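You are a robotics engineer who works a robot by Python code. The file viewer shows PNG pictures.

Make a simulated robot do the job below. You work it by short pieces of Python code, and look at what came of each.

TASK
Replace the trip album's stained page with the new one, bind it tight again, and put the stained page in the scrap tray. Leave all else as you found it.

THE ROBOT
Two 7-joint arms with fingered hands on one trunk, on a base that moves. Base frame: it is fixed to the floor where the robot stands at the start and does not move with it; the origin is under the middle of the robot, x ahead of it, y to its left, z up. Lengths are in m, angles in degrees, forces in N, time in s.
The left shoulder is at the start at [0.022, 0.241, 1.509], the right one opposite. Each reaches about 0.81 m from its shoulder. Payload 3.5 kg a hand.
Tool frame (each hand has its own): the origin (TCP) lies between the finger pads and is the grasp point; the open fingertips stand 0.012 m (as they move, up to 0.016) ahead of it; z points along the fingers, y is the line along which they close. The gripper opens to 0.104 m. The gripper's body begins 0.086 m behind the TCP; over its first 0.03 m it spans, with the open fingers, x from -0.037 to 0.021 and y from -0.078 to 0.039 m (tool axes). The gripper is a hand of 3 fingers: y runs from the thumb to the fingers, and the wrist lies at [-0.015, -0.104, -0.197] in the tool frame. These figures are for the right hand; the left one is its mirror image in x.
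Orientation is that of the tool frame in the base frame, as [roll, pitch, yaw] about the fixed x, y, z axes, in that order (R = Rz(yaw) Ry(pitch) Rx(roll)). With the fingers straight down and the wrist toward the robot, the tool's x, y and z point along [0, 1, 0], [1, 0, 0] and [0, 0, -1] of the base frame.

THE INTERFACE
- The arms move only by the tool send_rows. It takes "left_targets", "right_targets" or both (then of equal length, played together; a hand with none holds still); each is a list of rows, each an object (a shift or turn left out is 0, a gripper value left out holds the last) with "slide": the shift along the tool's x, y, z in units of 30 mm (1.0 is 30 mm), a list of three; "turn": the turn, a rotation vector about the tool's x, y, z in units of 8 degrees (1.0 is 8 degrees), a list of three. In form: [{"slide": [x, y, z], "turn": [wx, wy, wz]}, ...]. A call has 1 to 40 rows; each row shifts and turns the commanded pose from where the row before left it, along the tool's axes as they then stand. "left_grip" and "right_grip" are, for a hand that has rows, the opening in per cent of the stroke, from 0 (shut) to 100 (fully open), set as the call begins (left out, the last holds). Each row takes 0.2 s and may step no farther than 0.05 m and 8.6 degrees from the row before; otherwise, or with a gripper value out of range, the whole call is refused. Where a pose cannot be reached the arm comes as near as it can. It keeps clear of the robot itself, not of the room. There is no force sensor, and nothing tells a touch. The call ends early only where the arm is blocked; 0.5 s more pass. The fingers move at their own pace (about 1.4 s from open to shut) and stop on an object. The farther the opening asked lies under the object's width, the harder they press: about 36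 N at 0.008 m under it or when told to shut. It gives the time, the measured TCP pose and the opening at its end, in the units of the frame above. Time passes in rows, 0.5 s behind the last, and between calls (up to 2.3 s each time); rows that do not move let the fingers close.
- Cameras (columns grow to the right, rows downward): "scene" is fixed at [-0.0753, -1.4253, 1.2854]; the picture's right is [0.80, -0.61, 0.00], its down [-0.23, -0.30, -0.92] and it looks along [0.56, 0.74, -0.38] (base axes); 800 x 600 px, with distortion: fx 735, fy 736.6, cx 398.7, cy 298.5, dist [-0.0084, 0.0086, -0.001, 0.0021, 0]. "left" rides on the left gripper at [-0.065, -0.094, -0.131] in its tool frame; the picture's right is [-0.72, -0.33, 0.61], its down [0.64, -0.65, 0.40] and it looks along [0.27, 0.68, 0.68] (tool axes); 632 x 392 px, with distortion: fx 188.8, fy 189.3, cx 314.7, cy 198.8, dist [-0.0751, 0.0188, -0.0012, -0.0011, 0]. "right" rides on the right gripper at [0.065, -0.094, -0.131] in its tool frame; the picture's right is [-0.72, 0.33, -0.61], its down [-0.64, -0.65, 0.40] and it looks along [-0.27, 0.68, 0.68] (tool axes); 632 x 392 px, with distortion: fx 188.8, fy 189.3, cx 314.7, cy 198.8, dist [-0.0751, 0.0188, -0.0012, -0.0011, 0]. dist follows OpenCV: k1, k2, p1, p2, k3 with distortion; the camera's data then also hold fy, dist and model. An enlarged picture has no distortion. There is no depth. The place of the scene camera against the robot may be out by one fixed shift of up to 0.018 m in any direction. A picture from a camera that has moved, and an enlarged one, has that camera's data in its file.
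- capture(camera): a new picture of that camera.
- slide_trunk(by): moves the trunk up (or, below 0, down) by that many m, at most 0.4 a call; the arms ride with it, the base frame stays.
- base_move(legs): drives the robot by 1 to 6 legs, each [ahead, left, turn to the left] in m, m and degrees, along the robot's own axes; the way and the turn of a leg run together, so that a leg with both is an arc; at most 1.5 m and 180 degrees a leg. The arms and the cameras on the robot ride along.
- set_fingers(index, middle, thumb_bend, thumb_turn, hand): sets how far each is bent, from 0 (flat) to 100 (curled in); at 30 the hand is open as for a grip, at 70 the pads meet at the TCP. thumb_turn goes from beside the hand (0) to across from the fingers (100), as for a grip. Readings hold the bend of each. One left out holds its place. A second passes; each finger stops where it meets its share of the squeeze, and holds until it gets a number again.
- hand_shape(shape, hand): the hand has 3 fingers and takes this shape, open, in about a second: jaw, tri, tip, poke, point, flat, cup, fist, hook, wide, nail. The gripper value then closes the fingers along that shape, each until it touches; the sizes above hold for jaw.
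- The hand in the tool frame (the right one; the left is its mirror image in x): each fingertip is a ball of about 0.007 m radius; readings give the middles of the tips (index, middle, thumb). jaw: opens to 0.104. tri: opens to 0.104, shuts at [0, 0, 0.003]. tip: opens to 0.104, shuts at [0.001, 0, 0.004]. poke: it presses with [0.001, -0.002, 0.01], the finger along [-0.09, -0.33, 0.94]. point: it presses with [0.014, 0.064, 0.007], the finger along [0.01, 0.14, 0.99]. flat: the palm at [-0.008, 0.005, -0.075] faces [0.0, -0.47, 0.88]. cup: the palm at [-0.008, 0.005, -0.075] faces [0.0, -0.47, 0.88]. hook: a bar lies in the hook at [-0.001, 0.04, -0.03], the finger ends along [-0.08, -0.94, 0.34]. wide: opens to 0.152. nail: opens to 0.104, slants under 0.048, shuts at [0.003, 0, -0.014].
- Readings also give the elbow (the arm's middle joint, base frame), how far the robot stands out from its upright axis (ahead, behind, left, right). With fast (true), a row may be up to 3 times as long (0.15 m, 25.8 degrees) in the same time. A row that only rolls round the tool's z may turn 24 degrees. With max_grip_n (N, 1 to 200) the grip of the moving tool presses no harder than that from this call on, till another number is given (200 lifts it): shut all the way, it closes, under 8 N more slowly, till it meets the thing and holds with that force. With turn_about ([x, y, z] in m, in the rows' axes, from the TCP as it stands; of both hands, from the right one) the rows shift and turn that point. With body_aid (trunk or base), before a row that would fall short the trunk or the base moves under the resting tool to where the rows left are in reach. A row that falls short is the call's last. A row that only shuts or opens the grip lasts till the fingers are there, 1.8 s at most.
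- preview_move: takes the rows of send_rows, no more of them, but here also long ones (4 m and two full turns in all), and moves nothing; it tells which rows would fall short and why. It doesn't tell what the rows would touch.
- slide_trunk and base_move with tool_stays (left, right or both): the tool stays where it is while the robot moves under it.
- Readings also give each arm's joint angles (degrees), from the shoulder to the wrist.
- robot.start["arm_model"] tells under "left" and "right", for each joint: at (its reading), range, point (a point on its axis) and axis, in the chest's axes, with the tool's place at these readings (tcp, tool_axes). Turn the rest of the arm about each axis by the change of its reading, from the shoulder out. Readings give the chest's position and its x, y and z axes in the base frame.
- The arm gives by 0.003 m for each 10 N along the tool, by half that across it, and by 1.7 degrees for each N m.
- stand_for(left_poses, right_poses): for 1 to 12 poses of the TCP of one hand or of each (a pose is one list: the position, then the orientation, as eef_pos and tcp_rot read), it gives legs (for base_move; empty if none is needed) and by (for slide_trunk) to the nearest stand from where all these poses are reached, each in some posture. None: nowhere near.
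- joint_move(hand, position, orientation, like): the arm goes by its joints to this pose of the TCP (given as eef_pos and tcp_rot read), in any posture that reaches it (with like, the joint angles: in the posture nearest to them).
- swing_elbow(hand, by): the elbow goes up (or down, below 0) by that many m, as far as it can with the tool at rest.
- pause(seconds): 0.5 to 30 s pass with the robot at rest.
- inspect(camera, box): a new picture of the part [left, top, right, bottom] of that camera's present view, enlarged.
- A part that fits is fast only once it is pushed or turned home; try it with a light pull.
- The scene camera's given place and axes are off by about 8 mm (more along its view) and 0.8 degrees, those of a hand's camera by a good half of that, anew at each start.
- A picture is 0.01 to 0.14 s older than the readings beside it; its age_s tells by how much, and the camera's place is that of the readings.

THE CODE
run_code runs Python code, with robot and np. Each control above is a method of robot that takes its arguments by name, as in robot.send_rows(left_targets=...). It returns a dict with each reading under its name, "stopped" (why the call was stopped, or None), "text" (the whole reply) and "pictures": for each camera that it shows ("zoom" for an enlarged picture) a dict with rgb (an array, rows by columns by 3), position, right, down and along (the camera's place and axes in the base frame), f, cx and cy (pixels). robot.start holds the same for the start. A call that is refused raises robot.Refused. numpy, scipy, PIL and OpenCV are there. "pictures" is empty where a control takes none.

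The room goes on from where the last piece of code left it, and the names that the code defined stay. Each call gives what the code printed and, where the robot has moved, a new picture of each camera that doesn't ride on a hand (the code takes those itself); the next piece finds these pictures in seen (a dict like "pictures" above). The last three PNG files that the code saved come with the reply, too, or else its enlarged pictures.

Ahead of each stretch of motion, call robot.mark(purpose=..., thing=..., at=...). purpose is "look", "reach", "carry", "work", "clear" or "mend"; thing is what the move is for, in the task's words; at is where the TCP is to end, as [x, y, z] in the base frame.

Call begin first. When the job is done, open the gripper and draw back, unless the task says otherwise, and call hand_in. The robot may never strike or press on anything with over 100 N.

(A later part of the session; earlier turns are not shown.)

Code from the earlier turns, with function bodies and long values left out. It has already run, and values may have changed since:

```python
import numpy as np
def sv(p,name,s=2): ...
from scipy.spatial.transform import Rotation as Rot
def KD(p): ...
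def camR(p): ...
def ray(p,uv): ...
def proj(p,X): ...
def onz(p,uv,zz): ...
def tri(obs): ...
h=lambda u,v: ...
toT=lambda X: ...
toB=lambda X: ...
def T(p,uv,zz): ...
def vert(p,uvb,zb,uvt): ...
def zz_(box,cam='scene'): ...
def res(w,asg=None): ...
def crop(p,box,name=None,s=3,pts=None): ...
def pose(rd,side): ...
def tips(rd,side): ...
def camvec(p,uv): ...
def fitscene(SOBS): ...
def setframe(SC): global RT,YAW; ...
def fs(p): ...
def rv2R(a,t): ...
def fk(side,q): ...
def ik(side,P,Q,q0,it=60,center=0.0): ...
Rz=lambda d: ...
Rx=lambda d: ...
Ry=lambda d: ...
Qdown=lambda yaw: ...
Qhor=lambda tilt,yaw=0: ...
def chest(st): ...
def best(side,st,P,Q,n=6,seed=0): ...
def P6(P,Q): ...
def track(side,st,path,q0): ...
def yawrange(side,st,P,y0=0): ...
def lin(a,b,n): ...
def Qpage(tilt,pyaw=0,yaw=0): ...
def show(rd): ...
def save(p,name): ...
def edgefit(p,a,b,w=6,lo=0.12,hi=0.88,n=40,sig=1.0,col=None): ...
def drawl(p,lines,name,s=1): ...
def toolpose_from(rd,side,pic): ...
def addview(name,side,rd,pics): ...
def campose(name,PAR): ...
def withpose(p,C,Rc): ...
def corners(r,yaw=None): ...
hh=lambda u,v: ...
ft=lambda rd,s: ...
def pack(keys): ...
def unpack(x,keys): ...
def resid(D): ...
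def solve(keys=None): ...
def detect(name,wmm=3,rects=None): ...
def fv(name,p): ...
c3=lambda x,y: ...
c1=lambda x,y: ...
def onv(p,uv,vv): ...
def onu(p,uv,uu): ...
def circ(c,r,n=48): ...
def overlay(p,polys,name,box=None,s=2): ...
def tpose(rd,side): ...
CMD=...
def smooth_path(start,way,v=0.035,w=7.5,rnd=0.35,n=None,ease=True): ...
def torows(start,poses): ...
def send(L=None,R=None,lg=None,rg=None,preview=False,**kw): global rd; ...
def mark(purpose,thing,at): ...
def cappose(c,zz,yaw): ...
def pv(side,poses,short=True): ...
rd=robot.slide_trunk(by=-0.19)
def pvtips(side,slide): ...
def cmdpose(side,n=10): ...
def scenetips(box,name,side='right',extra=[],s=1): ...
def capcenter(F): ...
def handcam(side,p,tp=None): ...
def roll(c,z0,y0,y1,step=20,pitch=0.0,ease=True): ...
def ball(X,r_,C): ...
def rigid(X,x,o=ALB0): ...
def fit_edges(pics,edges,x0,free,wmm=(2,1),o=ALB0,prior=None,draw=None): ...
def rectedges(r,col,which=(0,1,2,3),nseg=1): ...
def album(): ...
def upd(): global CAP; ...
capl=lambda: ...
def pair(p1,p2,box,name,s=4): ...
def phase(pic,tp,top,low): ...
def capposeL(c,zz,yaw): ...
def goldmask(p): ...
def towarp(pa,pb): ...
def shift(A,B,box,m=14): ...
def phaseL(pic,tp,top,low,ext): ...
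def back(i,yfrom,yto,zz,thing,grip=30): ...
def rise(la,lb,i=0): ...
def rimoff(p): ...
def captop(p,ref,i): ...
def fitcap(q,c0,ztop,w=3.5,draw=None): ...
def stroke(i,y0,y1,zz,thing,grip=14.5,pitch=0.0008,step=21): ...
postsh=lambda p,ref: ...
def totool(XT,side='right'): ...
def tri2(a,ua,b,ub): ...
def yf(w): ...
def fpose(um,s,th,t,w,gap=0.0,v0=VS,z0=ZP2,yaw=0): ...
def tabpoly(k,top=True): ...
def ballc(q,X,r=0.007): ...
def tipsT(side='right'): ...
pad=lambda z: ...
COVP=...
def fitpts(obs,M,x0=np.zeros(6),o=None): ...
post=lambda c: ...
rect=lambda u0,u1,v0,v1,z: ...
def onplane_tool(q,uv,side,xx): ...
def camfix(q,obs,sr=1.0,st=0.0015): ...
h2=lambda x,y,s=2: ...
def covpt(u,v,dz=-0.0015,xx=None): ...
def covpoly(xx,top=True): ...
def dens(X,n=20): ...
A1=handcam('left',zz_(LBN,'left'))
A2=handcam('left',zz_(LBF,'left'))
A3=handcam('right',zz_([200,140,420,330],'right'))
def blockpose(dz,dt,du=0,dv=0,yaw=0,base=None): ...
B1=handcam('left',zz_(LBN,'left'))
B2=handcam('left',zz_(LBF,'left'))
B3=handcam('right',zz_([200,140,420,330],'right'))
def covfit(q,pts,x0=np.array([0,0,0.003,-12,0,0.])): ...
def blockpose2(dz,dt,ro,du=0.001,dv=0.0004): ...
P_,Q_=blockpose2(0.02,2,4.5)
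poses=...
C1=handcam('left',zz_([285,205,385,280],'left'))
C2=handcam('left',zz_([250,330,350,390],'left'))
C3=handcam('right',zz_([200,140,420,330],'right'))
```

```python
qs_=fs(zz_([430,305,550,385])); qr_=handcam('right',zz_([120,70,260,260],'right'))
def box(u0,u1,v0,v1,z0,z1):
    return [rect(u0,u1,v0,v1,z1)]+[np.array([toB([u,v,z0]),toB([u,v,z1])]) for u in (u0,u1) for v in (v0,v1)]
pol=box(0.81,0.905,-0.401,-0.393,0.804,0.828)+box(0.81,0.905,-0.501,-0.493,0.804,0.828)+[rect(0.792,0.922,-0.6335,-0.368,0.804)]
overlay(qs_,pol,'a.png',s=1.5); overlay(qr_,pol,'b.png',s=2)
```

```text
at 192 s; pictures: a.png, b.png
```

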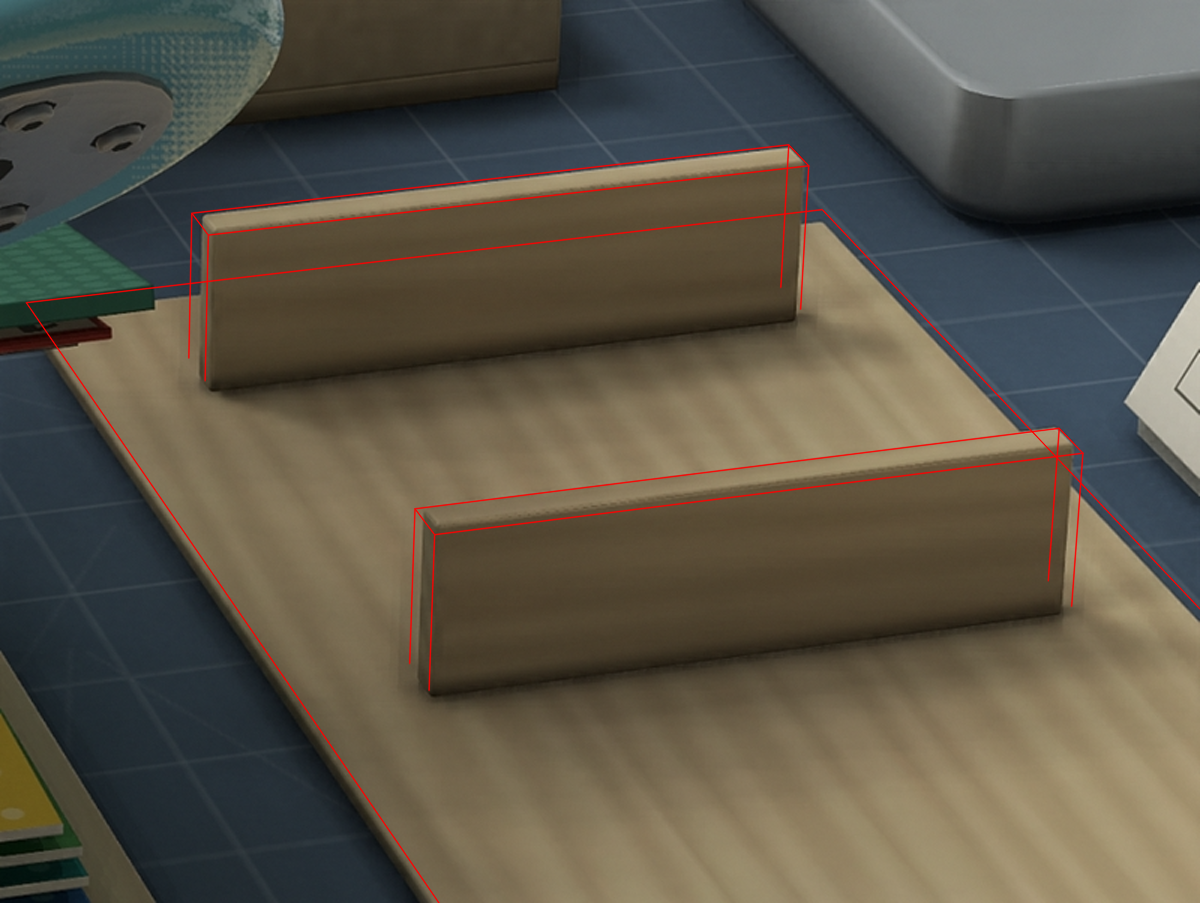

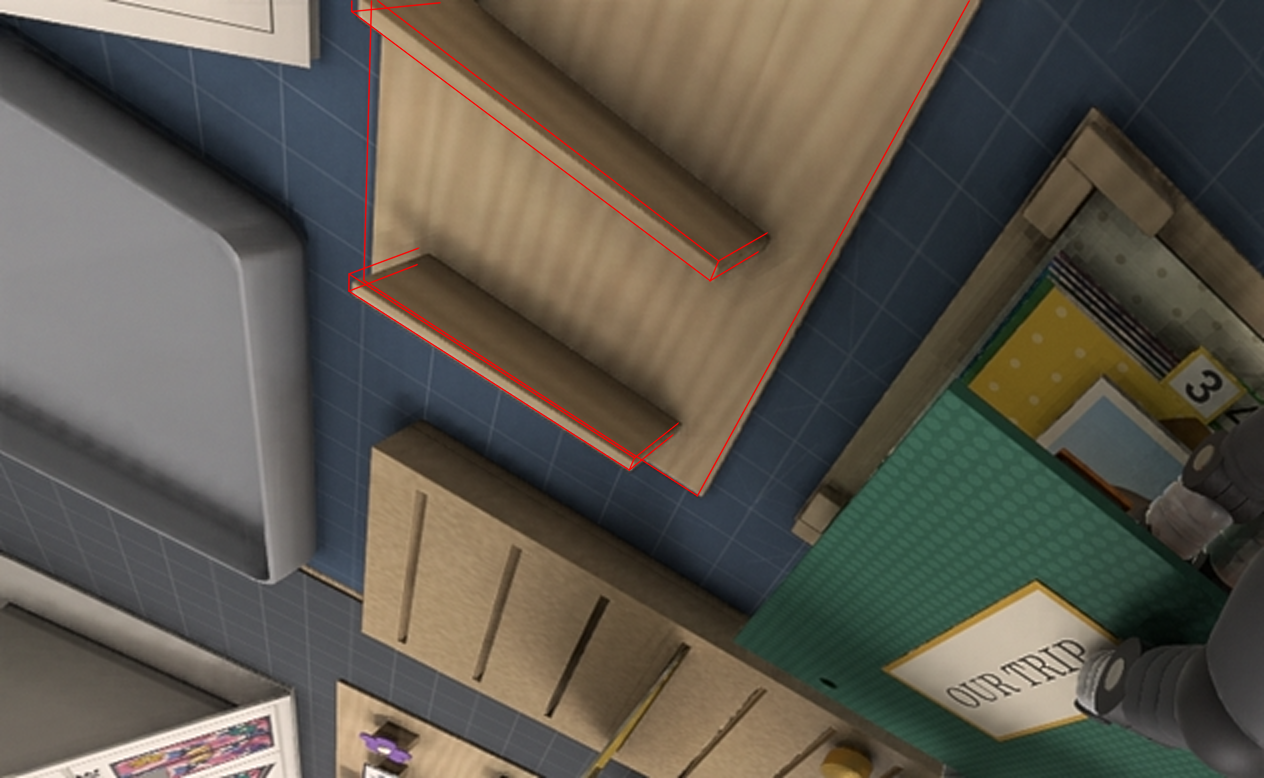

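```python
PR,QR=CMD['right']
def QB(t,ro=2.3,yaw=0.5): return Qhor(t,yaw)@Rz(ro)
way=[(PR+[0.0005,-0.001,0.010],QB(4.5)),(np.array([0.76,-0.540,0.908]),QB(4)),(np.array([0.861,-0.5215,0.893]),QB(4))]
poses=smooth_path(CMD['right'],way,v=0.022,w=2.5,rnd=0.4); print(len(poses),[p[0].round(3) for p in poses[:5]])
mark('carry','album cover with the two top pages',poses[-1][0])
send(R=poses)
print(rd['right_fingertips'])
D3=handcam('right',zz_([200,140,420,330],'right')); sv(D3,'a.png',2)
save(zz_([400,280,600,440]),'b.png')
D1=handcam('left',zz_([180,210,390,390],'left')); sv(D1,'c.png',2)
```

```text
13 [array([ 0.673, -0.543,  0.898]), array([ 0.673, -0.544,  0.902]), array([ 0.68 , -0.544,  0.906]), array([ 0.699, -0.543,  0.907]), array([ 0.718, -0.542,  0.907])]
right t 195.3 at [ 0.8619 -0.5213  0.8904] err mm [ 0.9  0.2 -2.6] deg [ 0.   0.1 -0. ] w 0.0093 q [18.4, 37.3, -9.2, 62.1, 89.6, -77.5, 87.8]
[[0.0064, 0.0105, 0.0052], [-0.0106, 0.011, 0.0027], [0.0, -0.0113, 0.0021]]
at 196 s; pictures: scene, a.png, b.png, c.png
```

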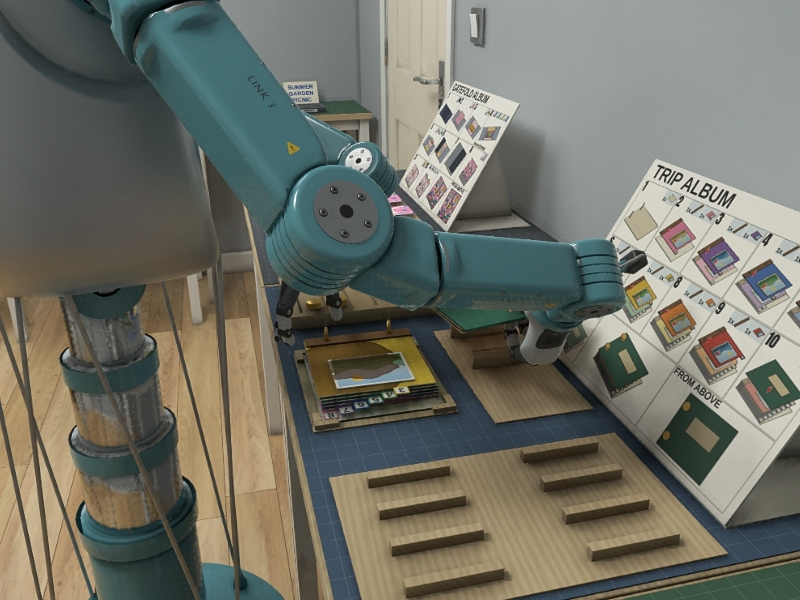

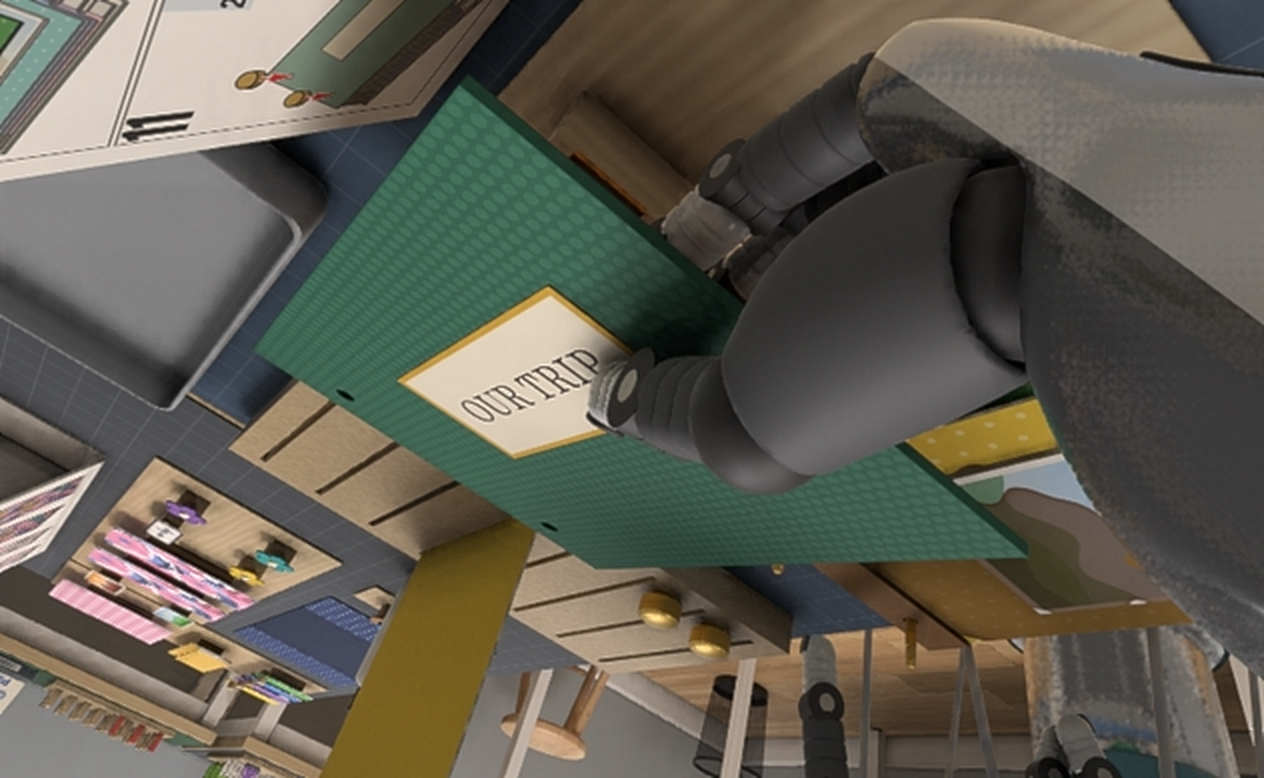

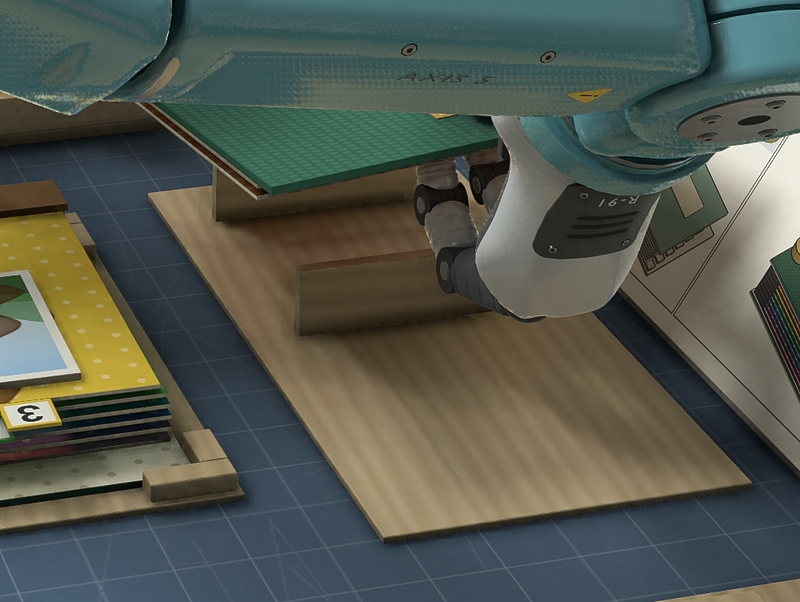

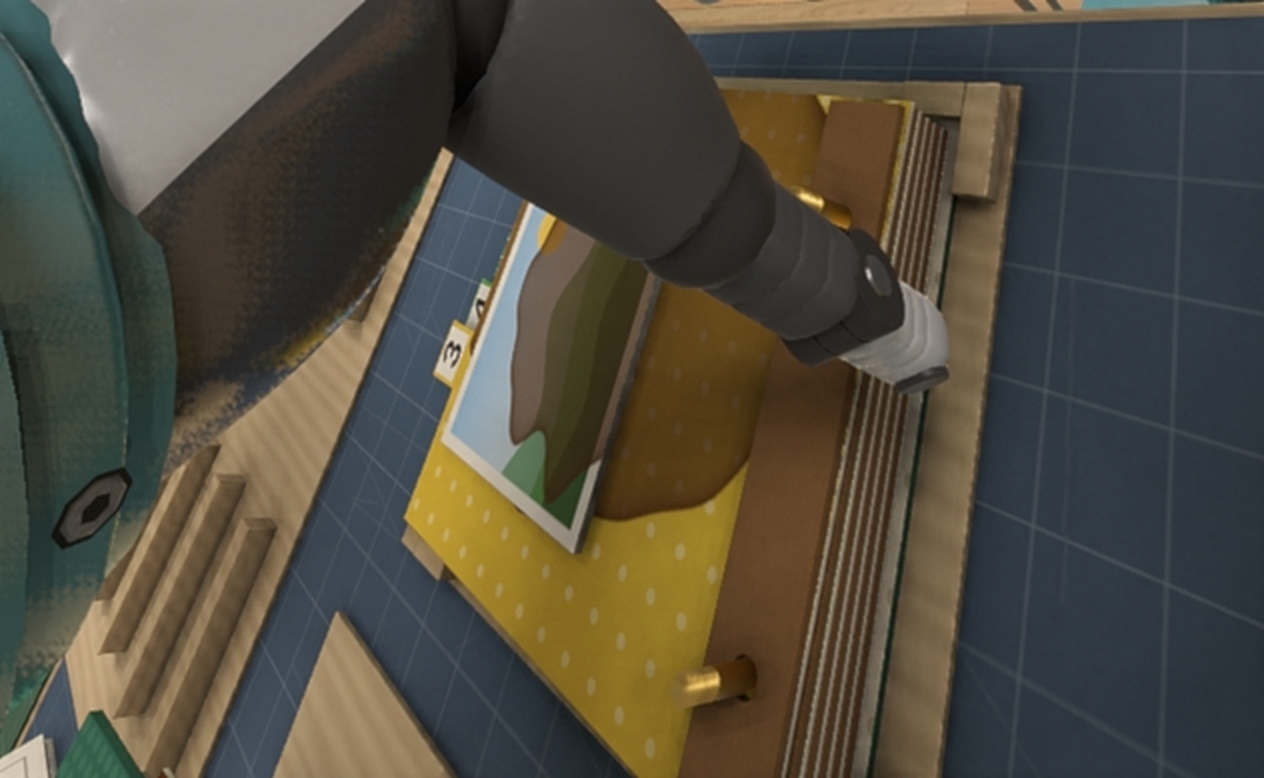

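```python
xd=covfit(D3,dict(ff=(466,77),fn=(1027,557),l2=(548,286),l3=(398,380),l4=(514,458),sf=(256,350),sn=(597,568),hf=(345,395),hn=(549,526)),x0=np.array([0.19,0.02,0.03,-9,0,0]))
PD,QD=CMD['right']
def blk(X,pose,ref=None):
    x_,P_,Q_=ref or (xd,PD,QD); W_=rigid(np.atleast_2d(X),x_); return pose[0]+(W_-P_)@Q_@pose[1].T
UNDER=np.array([[0.622,-0.416,0.8323],[0.712,-0.416,0.8323],[0.667,-0.406,0.8323],[0.667,-0.543,0.8323]])
print(blk(UNDER,CMD['right']))
# finger model: capsule centres (tool frame, right hand) for a given tip y
def fingers(yt):
    out={}
    for n,mcp,pip,dip,tip,xs in [('m',(0.031,-0.0806),(0.0485,-0.0347),(0.0375,-0.0075),(0.0245,0.004),(-0.011,-0.011,-0.011,-0.011)),('i',(0.031,-0.080),(0.040,-0.0355),(0.0335,-0.0105),(0.025,0.004),(0.014,0.0095,0.007,0.006))]:
        a=(yt-tip[0])/0.0846; c,s=np.cos(a),np.sin(a); m=np.array(mcp); pts=[]
        for p_,x_ in zip((mcp,pip,dip,tip),xs):
            d=np.array(p_)-m; pts.append([x_,m[0]+c*d[0]+s*d[1],m[1]-s*d[0]+c*d[1]])
        pts=np.array(pts); rr=np.array([0.0105,0.009,0.0075,0.007]); t=np.linspace(0,3,25)
        out[n]=(np.array([np.interp(t,range(4),pts[:,k]) for k in range(3)]).T,np.interp(t,range(4),rr))
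    return out
def clear(pose,yt,boxes):
    """least distance (mm) of the two fingers from axis-aligned boxes (u0,u1,v0,v1,z0,z1)"""
    res={}
    for n,(C,r) in fingers(yt).items():
        W_=pose[0]+C@pose[1].T
        for bn,b in boxes.items():
            lo=np.array(b[0::2]);hi=np.array(b[1::2]); d=np.linalg.norm(np.maximum(0,np.maximum(lo-W_,W_-hi)),axis=1)-r
            res[bn]=min(res.get(bn,9),d.min())
    return {k:round(v*1e3,1) for k,v in res.items() if v<0.012}
REST={'board':(0.792,0.922,-0.6335,-0.368,0.8,0.803),'bar':(0.81,0.905,-0.500,-0.494,0.8,0.828),'table':(0.55,1.2,-1.2,0.5,0.7,0.8)}
for z in (0.865,0.86,0.855,0.85):
  for t in (4,7,10):
    ps_=(np.array([0.861,-0.5215,z]),QB(t)); print(z,t,blk(UNDER,ps_)[:,2],clear(ps_,0.011,REST),clear(ps_,0.0195,REST))
```

```text
tilt 8.15 roll 0.22 yaw 0.60 res 2.1 [('hn', array([ 0.8052, -0.3947,  0.8794])), ('hf', array([ 0.8952, -0.3937,  0.8791]))]
[[ 0.8051 -0.3953  0.8678]
 [ 0.8951 -0.3944  0.8675]
 [ 0.85   -0.385   0.8662]
 [ 0.8515 -0.5206  0.8856]]
0.865 4 [0.8398 0.8395 0.8382 0.8576] {} {'board': np.float64(10.2)}
0.865 7 [0.8332 0.8329 0.8311 0.8576] {} {}
0.865 10 [0.8267 0.8263 0.8241 0.8576] {} {}
0.86 4 [0.8348 0.8345 0.8332 0.8526] {'board': np.float64(9.9)} {'board': np.float64(5.2), 'table': np.float64(8.2)}
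0.86 7 [0.8282 0.8279 0.8261 0.8526] {'board': np.float64(11.8)} {'board': np.float64(7.2), 'table': np.float64(10.2)}
0.86 10 [0.8217 0.8213 0.8191 0.8526] {} {'board': np.float64(9.3)}
0.855 4 [0.8298 0.8295 0.8282 0.8476] {'board': np.float64(4.9), 'table': np.float64(7.9)} {'board': np.float64(0.2), 'table': np.float64(3.2)}
0.855 7 [0.8232 0.8229 0.8211 0.8476] {'board': np.float64(6.8), 'table': np.float64(9.8)} {'board': np.float64(2.2), 'table': np.float64(5.2)}
0.855 10 [0.8167 0.8163 0.8141 0.8476] {'board': np.float64(8.7), 'table': np.float64(11.7)} {'board': np.float64(4.3), 'table': np.float64(7.3)}
0.85 4 [0.8248 0.8245 0.8232 0.8426] {'board': np.float64(-0.1), 'table': np.float64(2.9)} {'board': np.float64(-4.8), 'table': np.float64(-1.8)}
0.85 7 [0.8182 0.8179 0.8161 0.8426] {'board': np.float64(1.8), 'table': np.float64(4.8)} {'board': np.float64(-2.8), 'table': np.float64(0.2)}
0.85 10 [0.8117 0.8113 0.8091 0.8426] {'board': np.float64(3.7), 'table': np.float64(6.7)} {'board': np.float64(-0.7), 'table': np.float64(2.3)}
at 196 s; pictures: none, as the robot has not moved
```

```python
Pp=np.array([0.861,-0.5215,0.0])
poses=[(Pp+[0,0,z],QB(t)) for z,t in [(0.891,4.2),(0.886,4.6),(0.880,5.1),(0.874,5.6),(0.869,6.1),(0.865,6.5),(0.862,6.9),(0.8605,7.6),(0.860,8.8),(0.860,10)]]
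PLf,QLf=CMD['left']
HOV=(np.array([0.668,-0.4175,0.878]),Qdown(-90))
psL=smooth_path(CMD['left'],[(PLf+[0.003,0,0.022],Qdown(-136)),HOV],v=0.02,w=7,rnd=0.45); print(len(psL),pv('left',psL))
mark('carry','album cover with the two top pages',poses[-1][0])
send(L=psL,R=poses)
E3=handcam('right',zz_([200,140,420,330],'right')); sv(E3,'a.png',2)
save(zz_([420,280,580,400]),'b.png')
pl=robot.capture(camera='left')['pictures']['left']; sv(pl,'c.png',2)
```

```text
10 every row is in reach
left t 198.7 at [ 0.6675 -0.4176  0.8762] err mm [-0.5 -0.1 -1.8] deg [ 0.1 -0.2  0.1] w 0.0955 q [55.9, -0.8, -90.3, 74.5, 76.7, -50.3, -40.3]
right t 198.7 at [ 0.8609 -0.5223  0.8592] err mm [-0.1 -0.8 -0.8] deg [ 0.1  0.1 -0.1] w 0.0092 q [19.8, 36.3, -12.4, 59.4, 84.3, -74.6, 88.1]
at 199 s; pictures: scene, a.png, b.png, c.png
```

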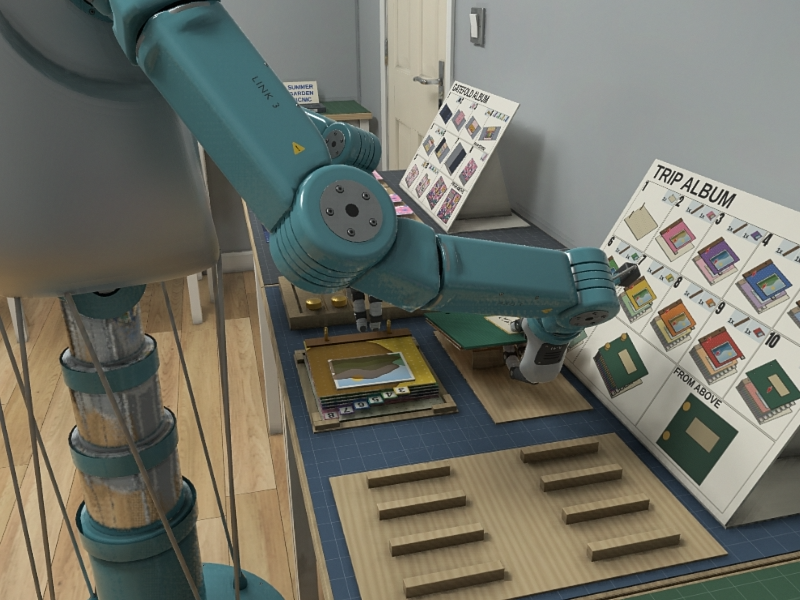

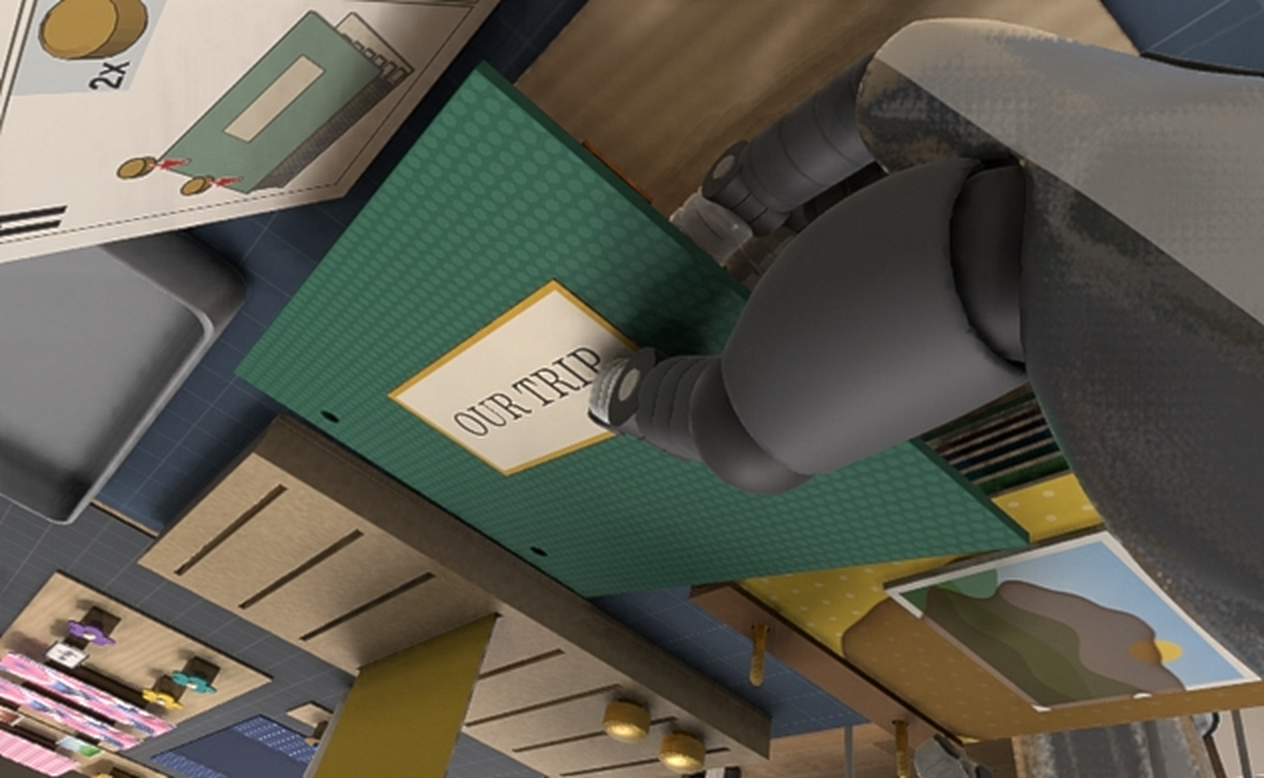

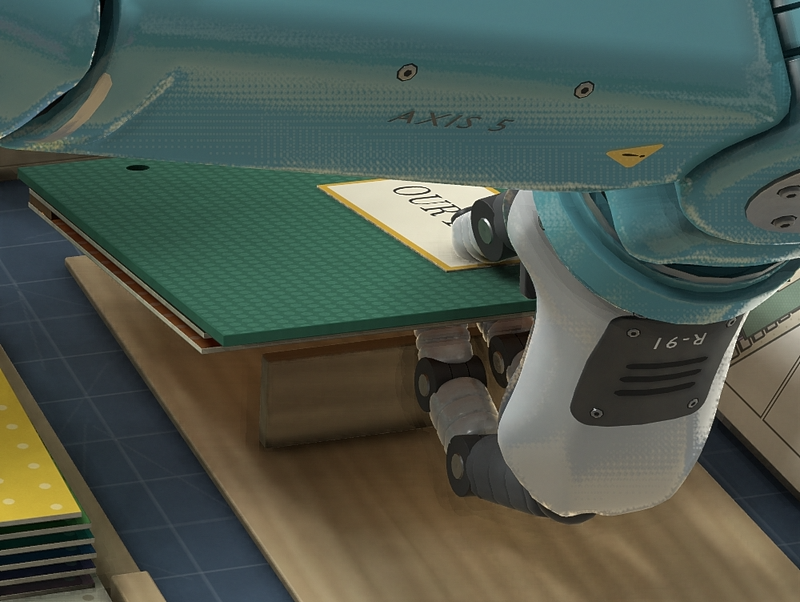

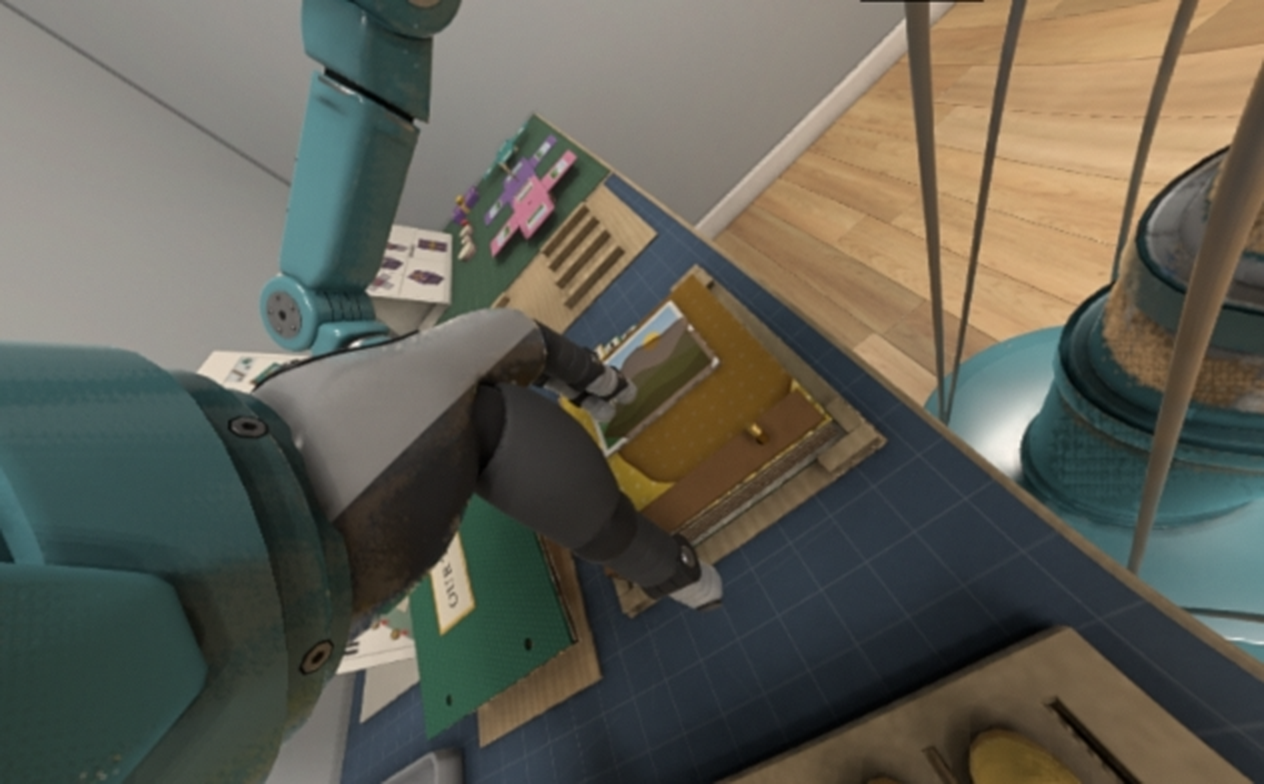

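```python
CMD['right']=cmdpose('right'); PR,QR=CMD['right']
def bpose(um,v,z,t,w,ro=0,yaw=0.5):
    Q=QB(t,ro,yaw); return np.array([um,v,z])-Q@np.array([-0.011,yf(w),0.004]),Q
W=0.025; um=PR[0]-0.011
poses=[(PR+[0,0,0.001],QB(10.5,2.0))]+[bpose(um,v,z,t,W,ro) for v,z,t,ro in [(-0.5213,0.8395,13,1.5),(-0.522,0.835,16.5,1.0),(-0.523,0.830,20.5,0.5),(-0.524,0.8255,24,0),(-0.525,0.822,27,0),(-0.5258,0.8195,28.5,0),(-0.5262,0.8185,29,0)]]
print([clear(p_,0.0195,REST).get('board') for p_ in poses])
mark('carry','album cover with the two top pages',poses[-1][0])
send(R=poses,rg=24)
print(rd['right_fingertips'],tipsT())
F3=handcam('right',zz_([200,140,420,330],'right')); sv(F3,'a.png',2)
sv(zz_([420,300,550,400]),'b.png',1.5)
sv(zz_([200,240,310,375],'left'),'c.png',2)
```

```text
[np.float64(9.9), np.float64(10.4), np.float64(8.5), np.float64(6.6), np.float64(4.9), np.float64(3.7), np.float64(2.4), np.float64(1.5)]
right t 200.7 at [ 0.8614 -0.5209  0.8371] err mm [ 0.8 -0.8 -0.4] deg [ 0.4  0.2 -0.2] w 0.0251 q [20.3, 38.5, -21.0, 71.7, 65.9, -71.8, 106.7]
[[0.0056, 0.0205, 0.0039], [-0.0106, 0.0194, 0.0044], [-0.0001, -0.0213, 0.003]] [[ 0.8663 -0.5266  0.8177]
 [ 0.8501 -0.5258  0.8184]
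 [ 0.8604 -0.5072  0.8547]]
at 201 s; pictures: scene, a.png, b.png, c.png
```

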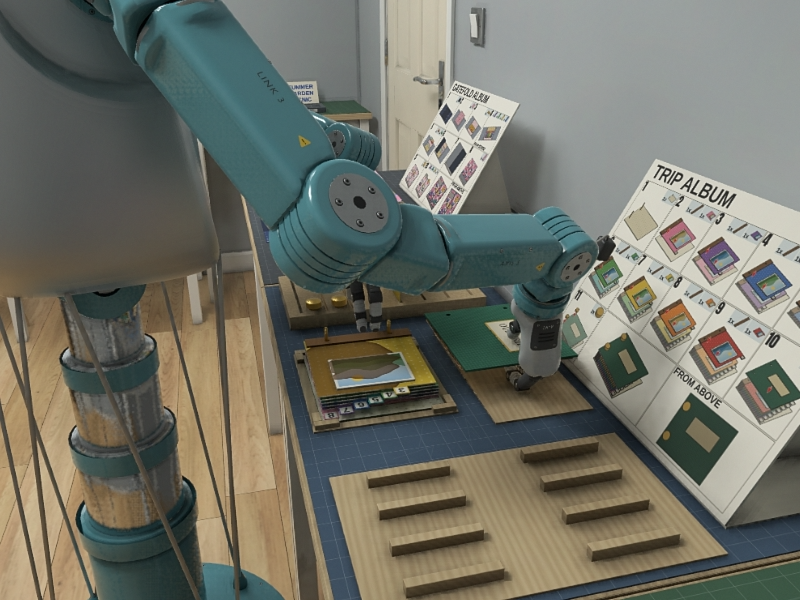

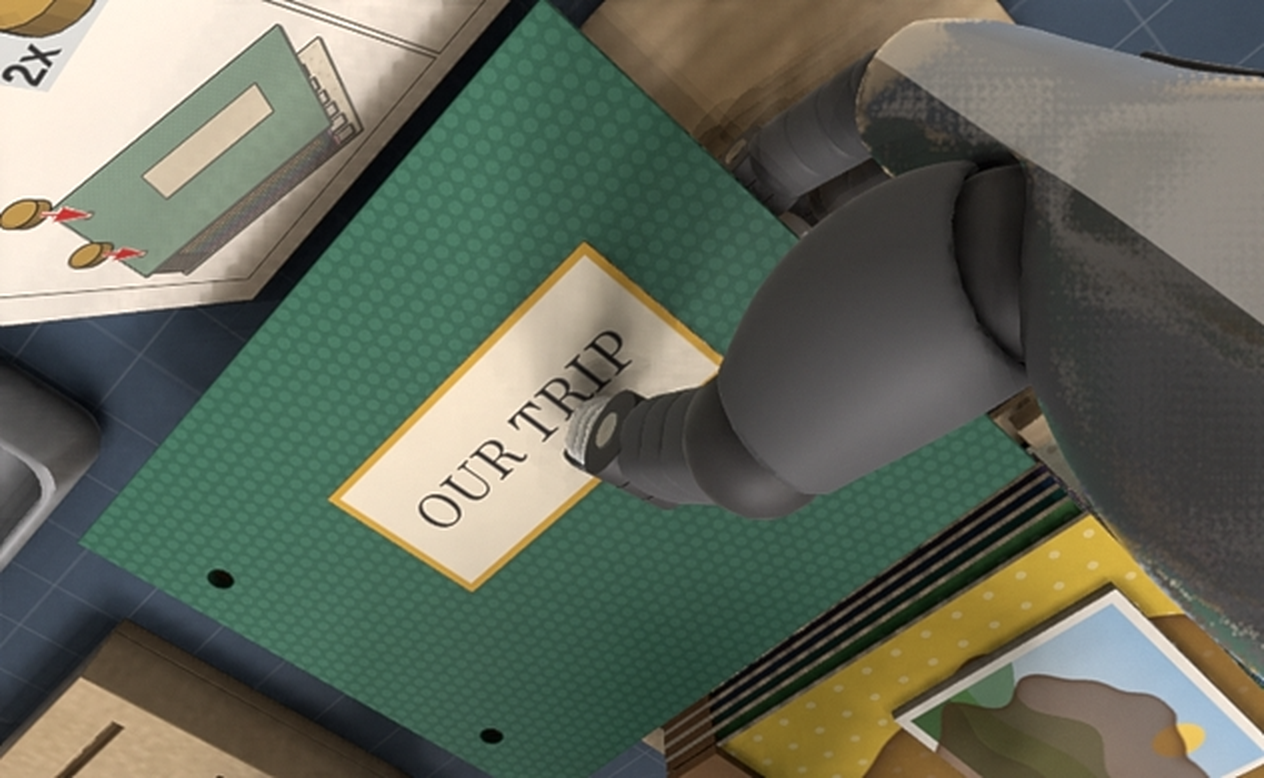

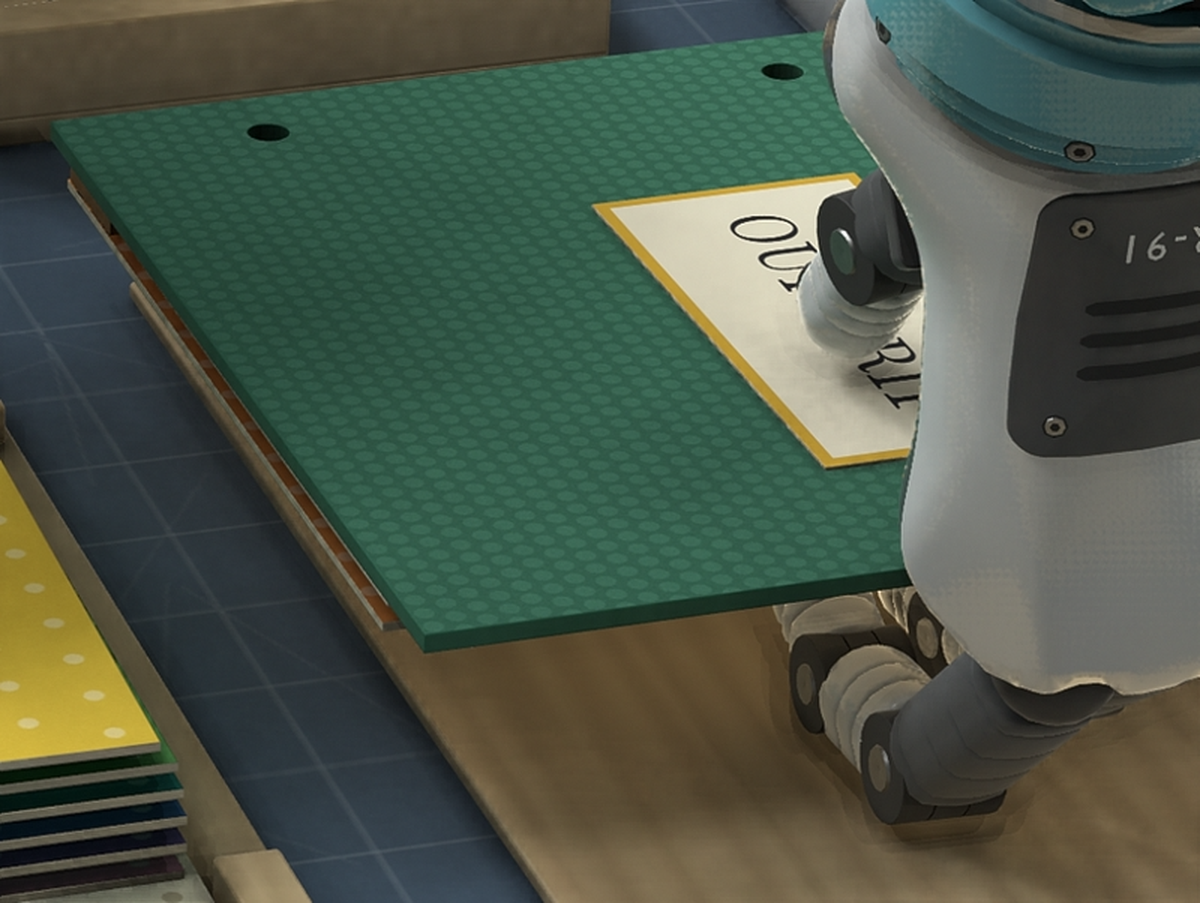

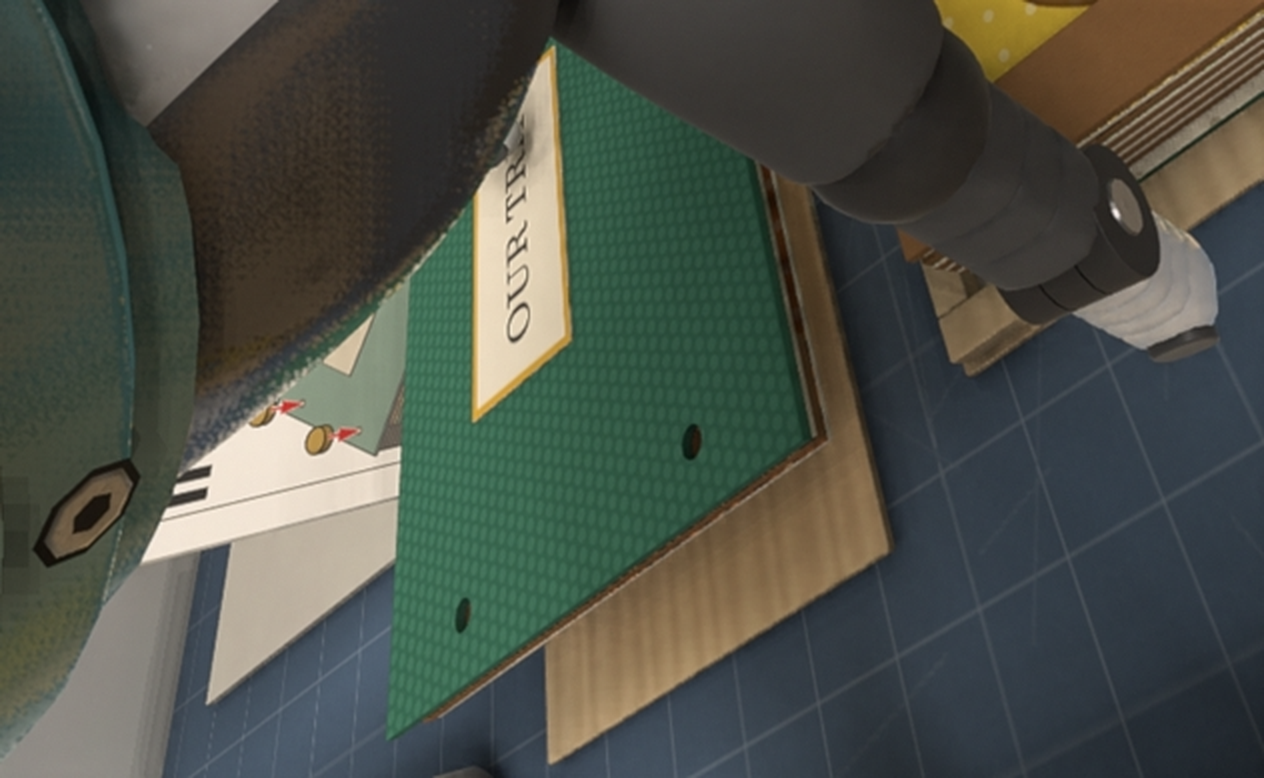

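```python
x0=np.array([0.186,0.022,-0.004,0,0,0.5])
xf=covfit(F3,dict(l2=(584,242),l3=(329,499),l4=(472,592),sf=(80,543),hf=(221,579),hn=(491,736)),x0=x0)
qS=fs(zz_([420,300,550,400]))
xs,r=fitpts([(qS,h2(*uv,1.5),k) for k,uv in dict(sn=(50,123),fn=(425,636),hn=(268,132),hf=(782,71),l4=(592,205),l3=(853,173),l1=(826,468)).items()],COVP,x0); print(xs,r)
qA=fs(zz_([290,320,460,435])); sv(qA,'a.png',1.5)
qL=handcam('left',zz_([300,170,440,300],'left')); sv(qL,'b.png',2)
```

```text
tilt -0.75 roll -0.36 yaw 0.72 res 0.9 [('hn', array([ 0.8034, -0.3973,  0.8399])), ('hf', array([ 0.8934, -0.3961,  0.8404]))]
[ 0.184   0.0172 -0.0018 -0.029  -0.0292  0.7703] [-0.1 -0.5  0.7 -0.   0.3  0.8  0.8  0.5 -1.7 -0.3  0.6 -0.7 -0.5  0.3]
at 201 s; pictures: a.png, b.png
```

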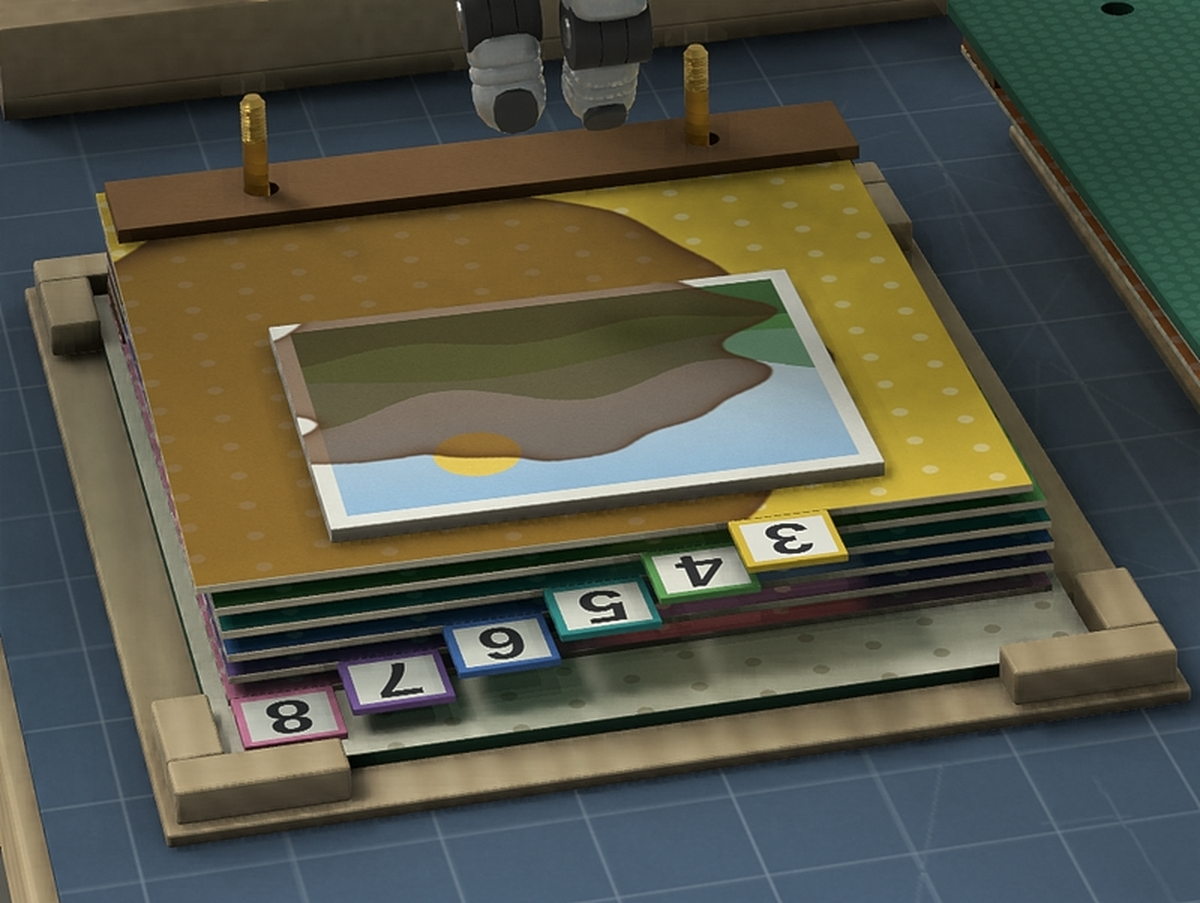

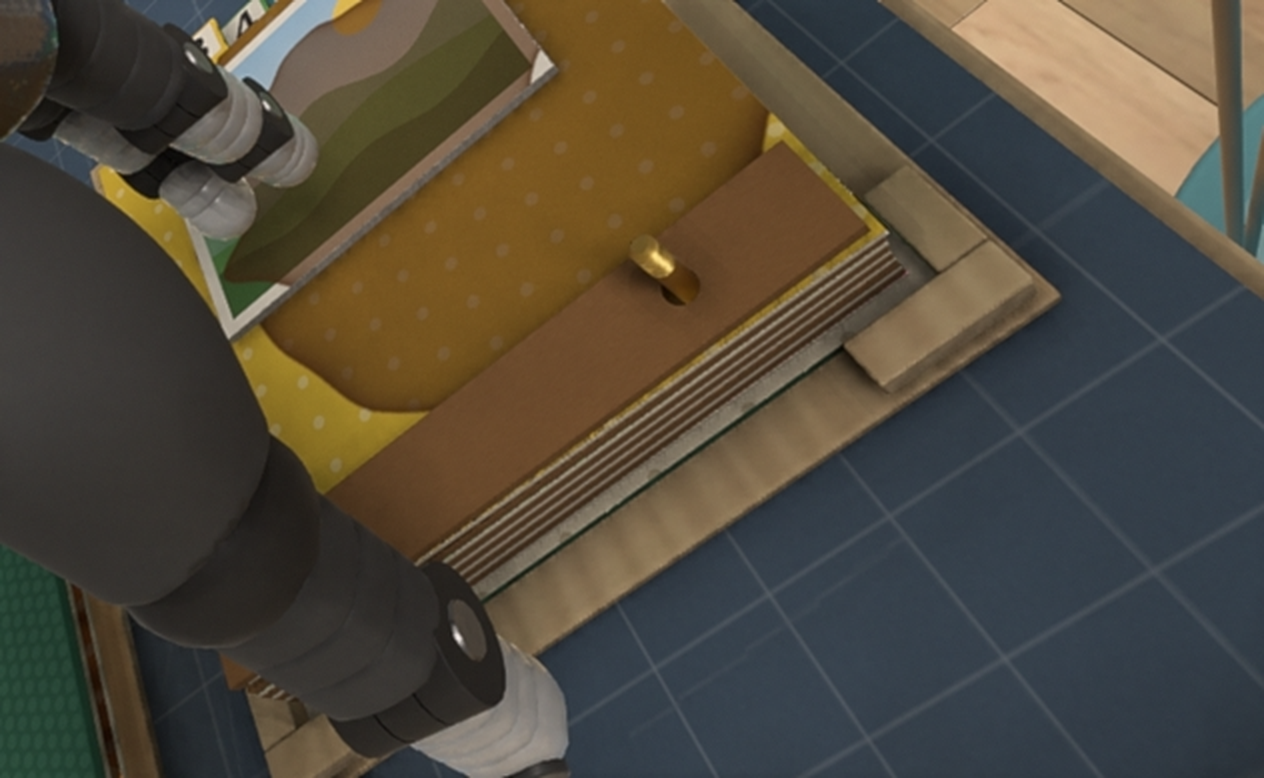

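```python
mark('reach','spacer strip on the stained page',[0.668,-0.4175,0.83])
rd=robot.hand_shape(shape='nail',hand='left'); print(rd['left_fingertips'],rd['left_width'],rd['left_bend'],rd['clock'])
pr=handcam('right',robot.capture(camera='right')['pictures']['right']); sv(pr,'a.png',2)
pl=handcam('left',robot.capture(camera='left')['pictures']['left']); sv(pl,'b.png',2)
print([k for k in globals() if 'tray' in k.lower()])
```

```text
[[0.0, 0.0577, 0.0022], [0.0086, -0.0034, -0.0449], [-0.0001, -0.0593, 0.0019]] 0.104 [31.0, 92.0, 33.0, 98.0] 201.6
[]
at 202 s; pictures: scene, a.png, b.png
```

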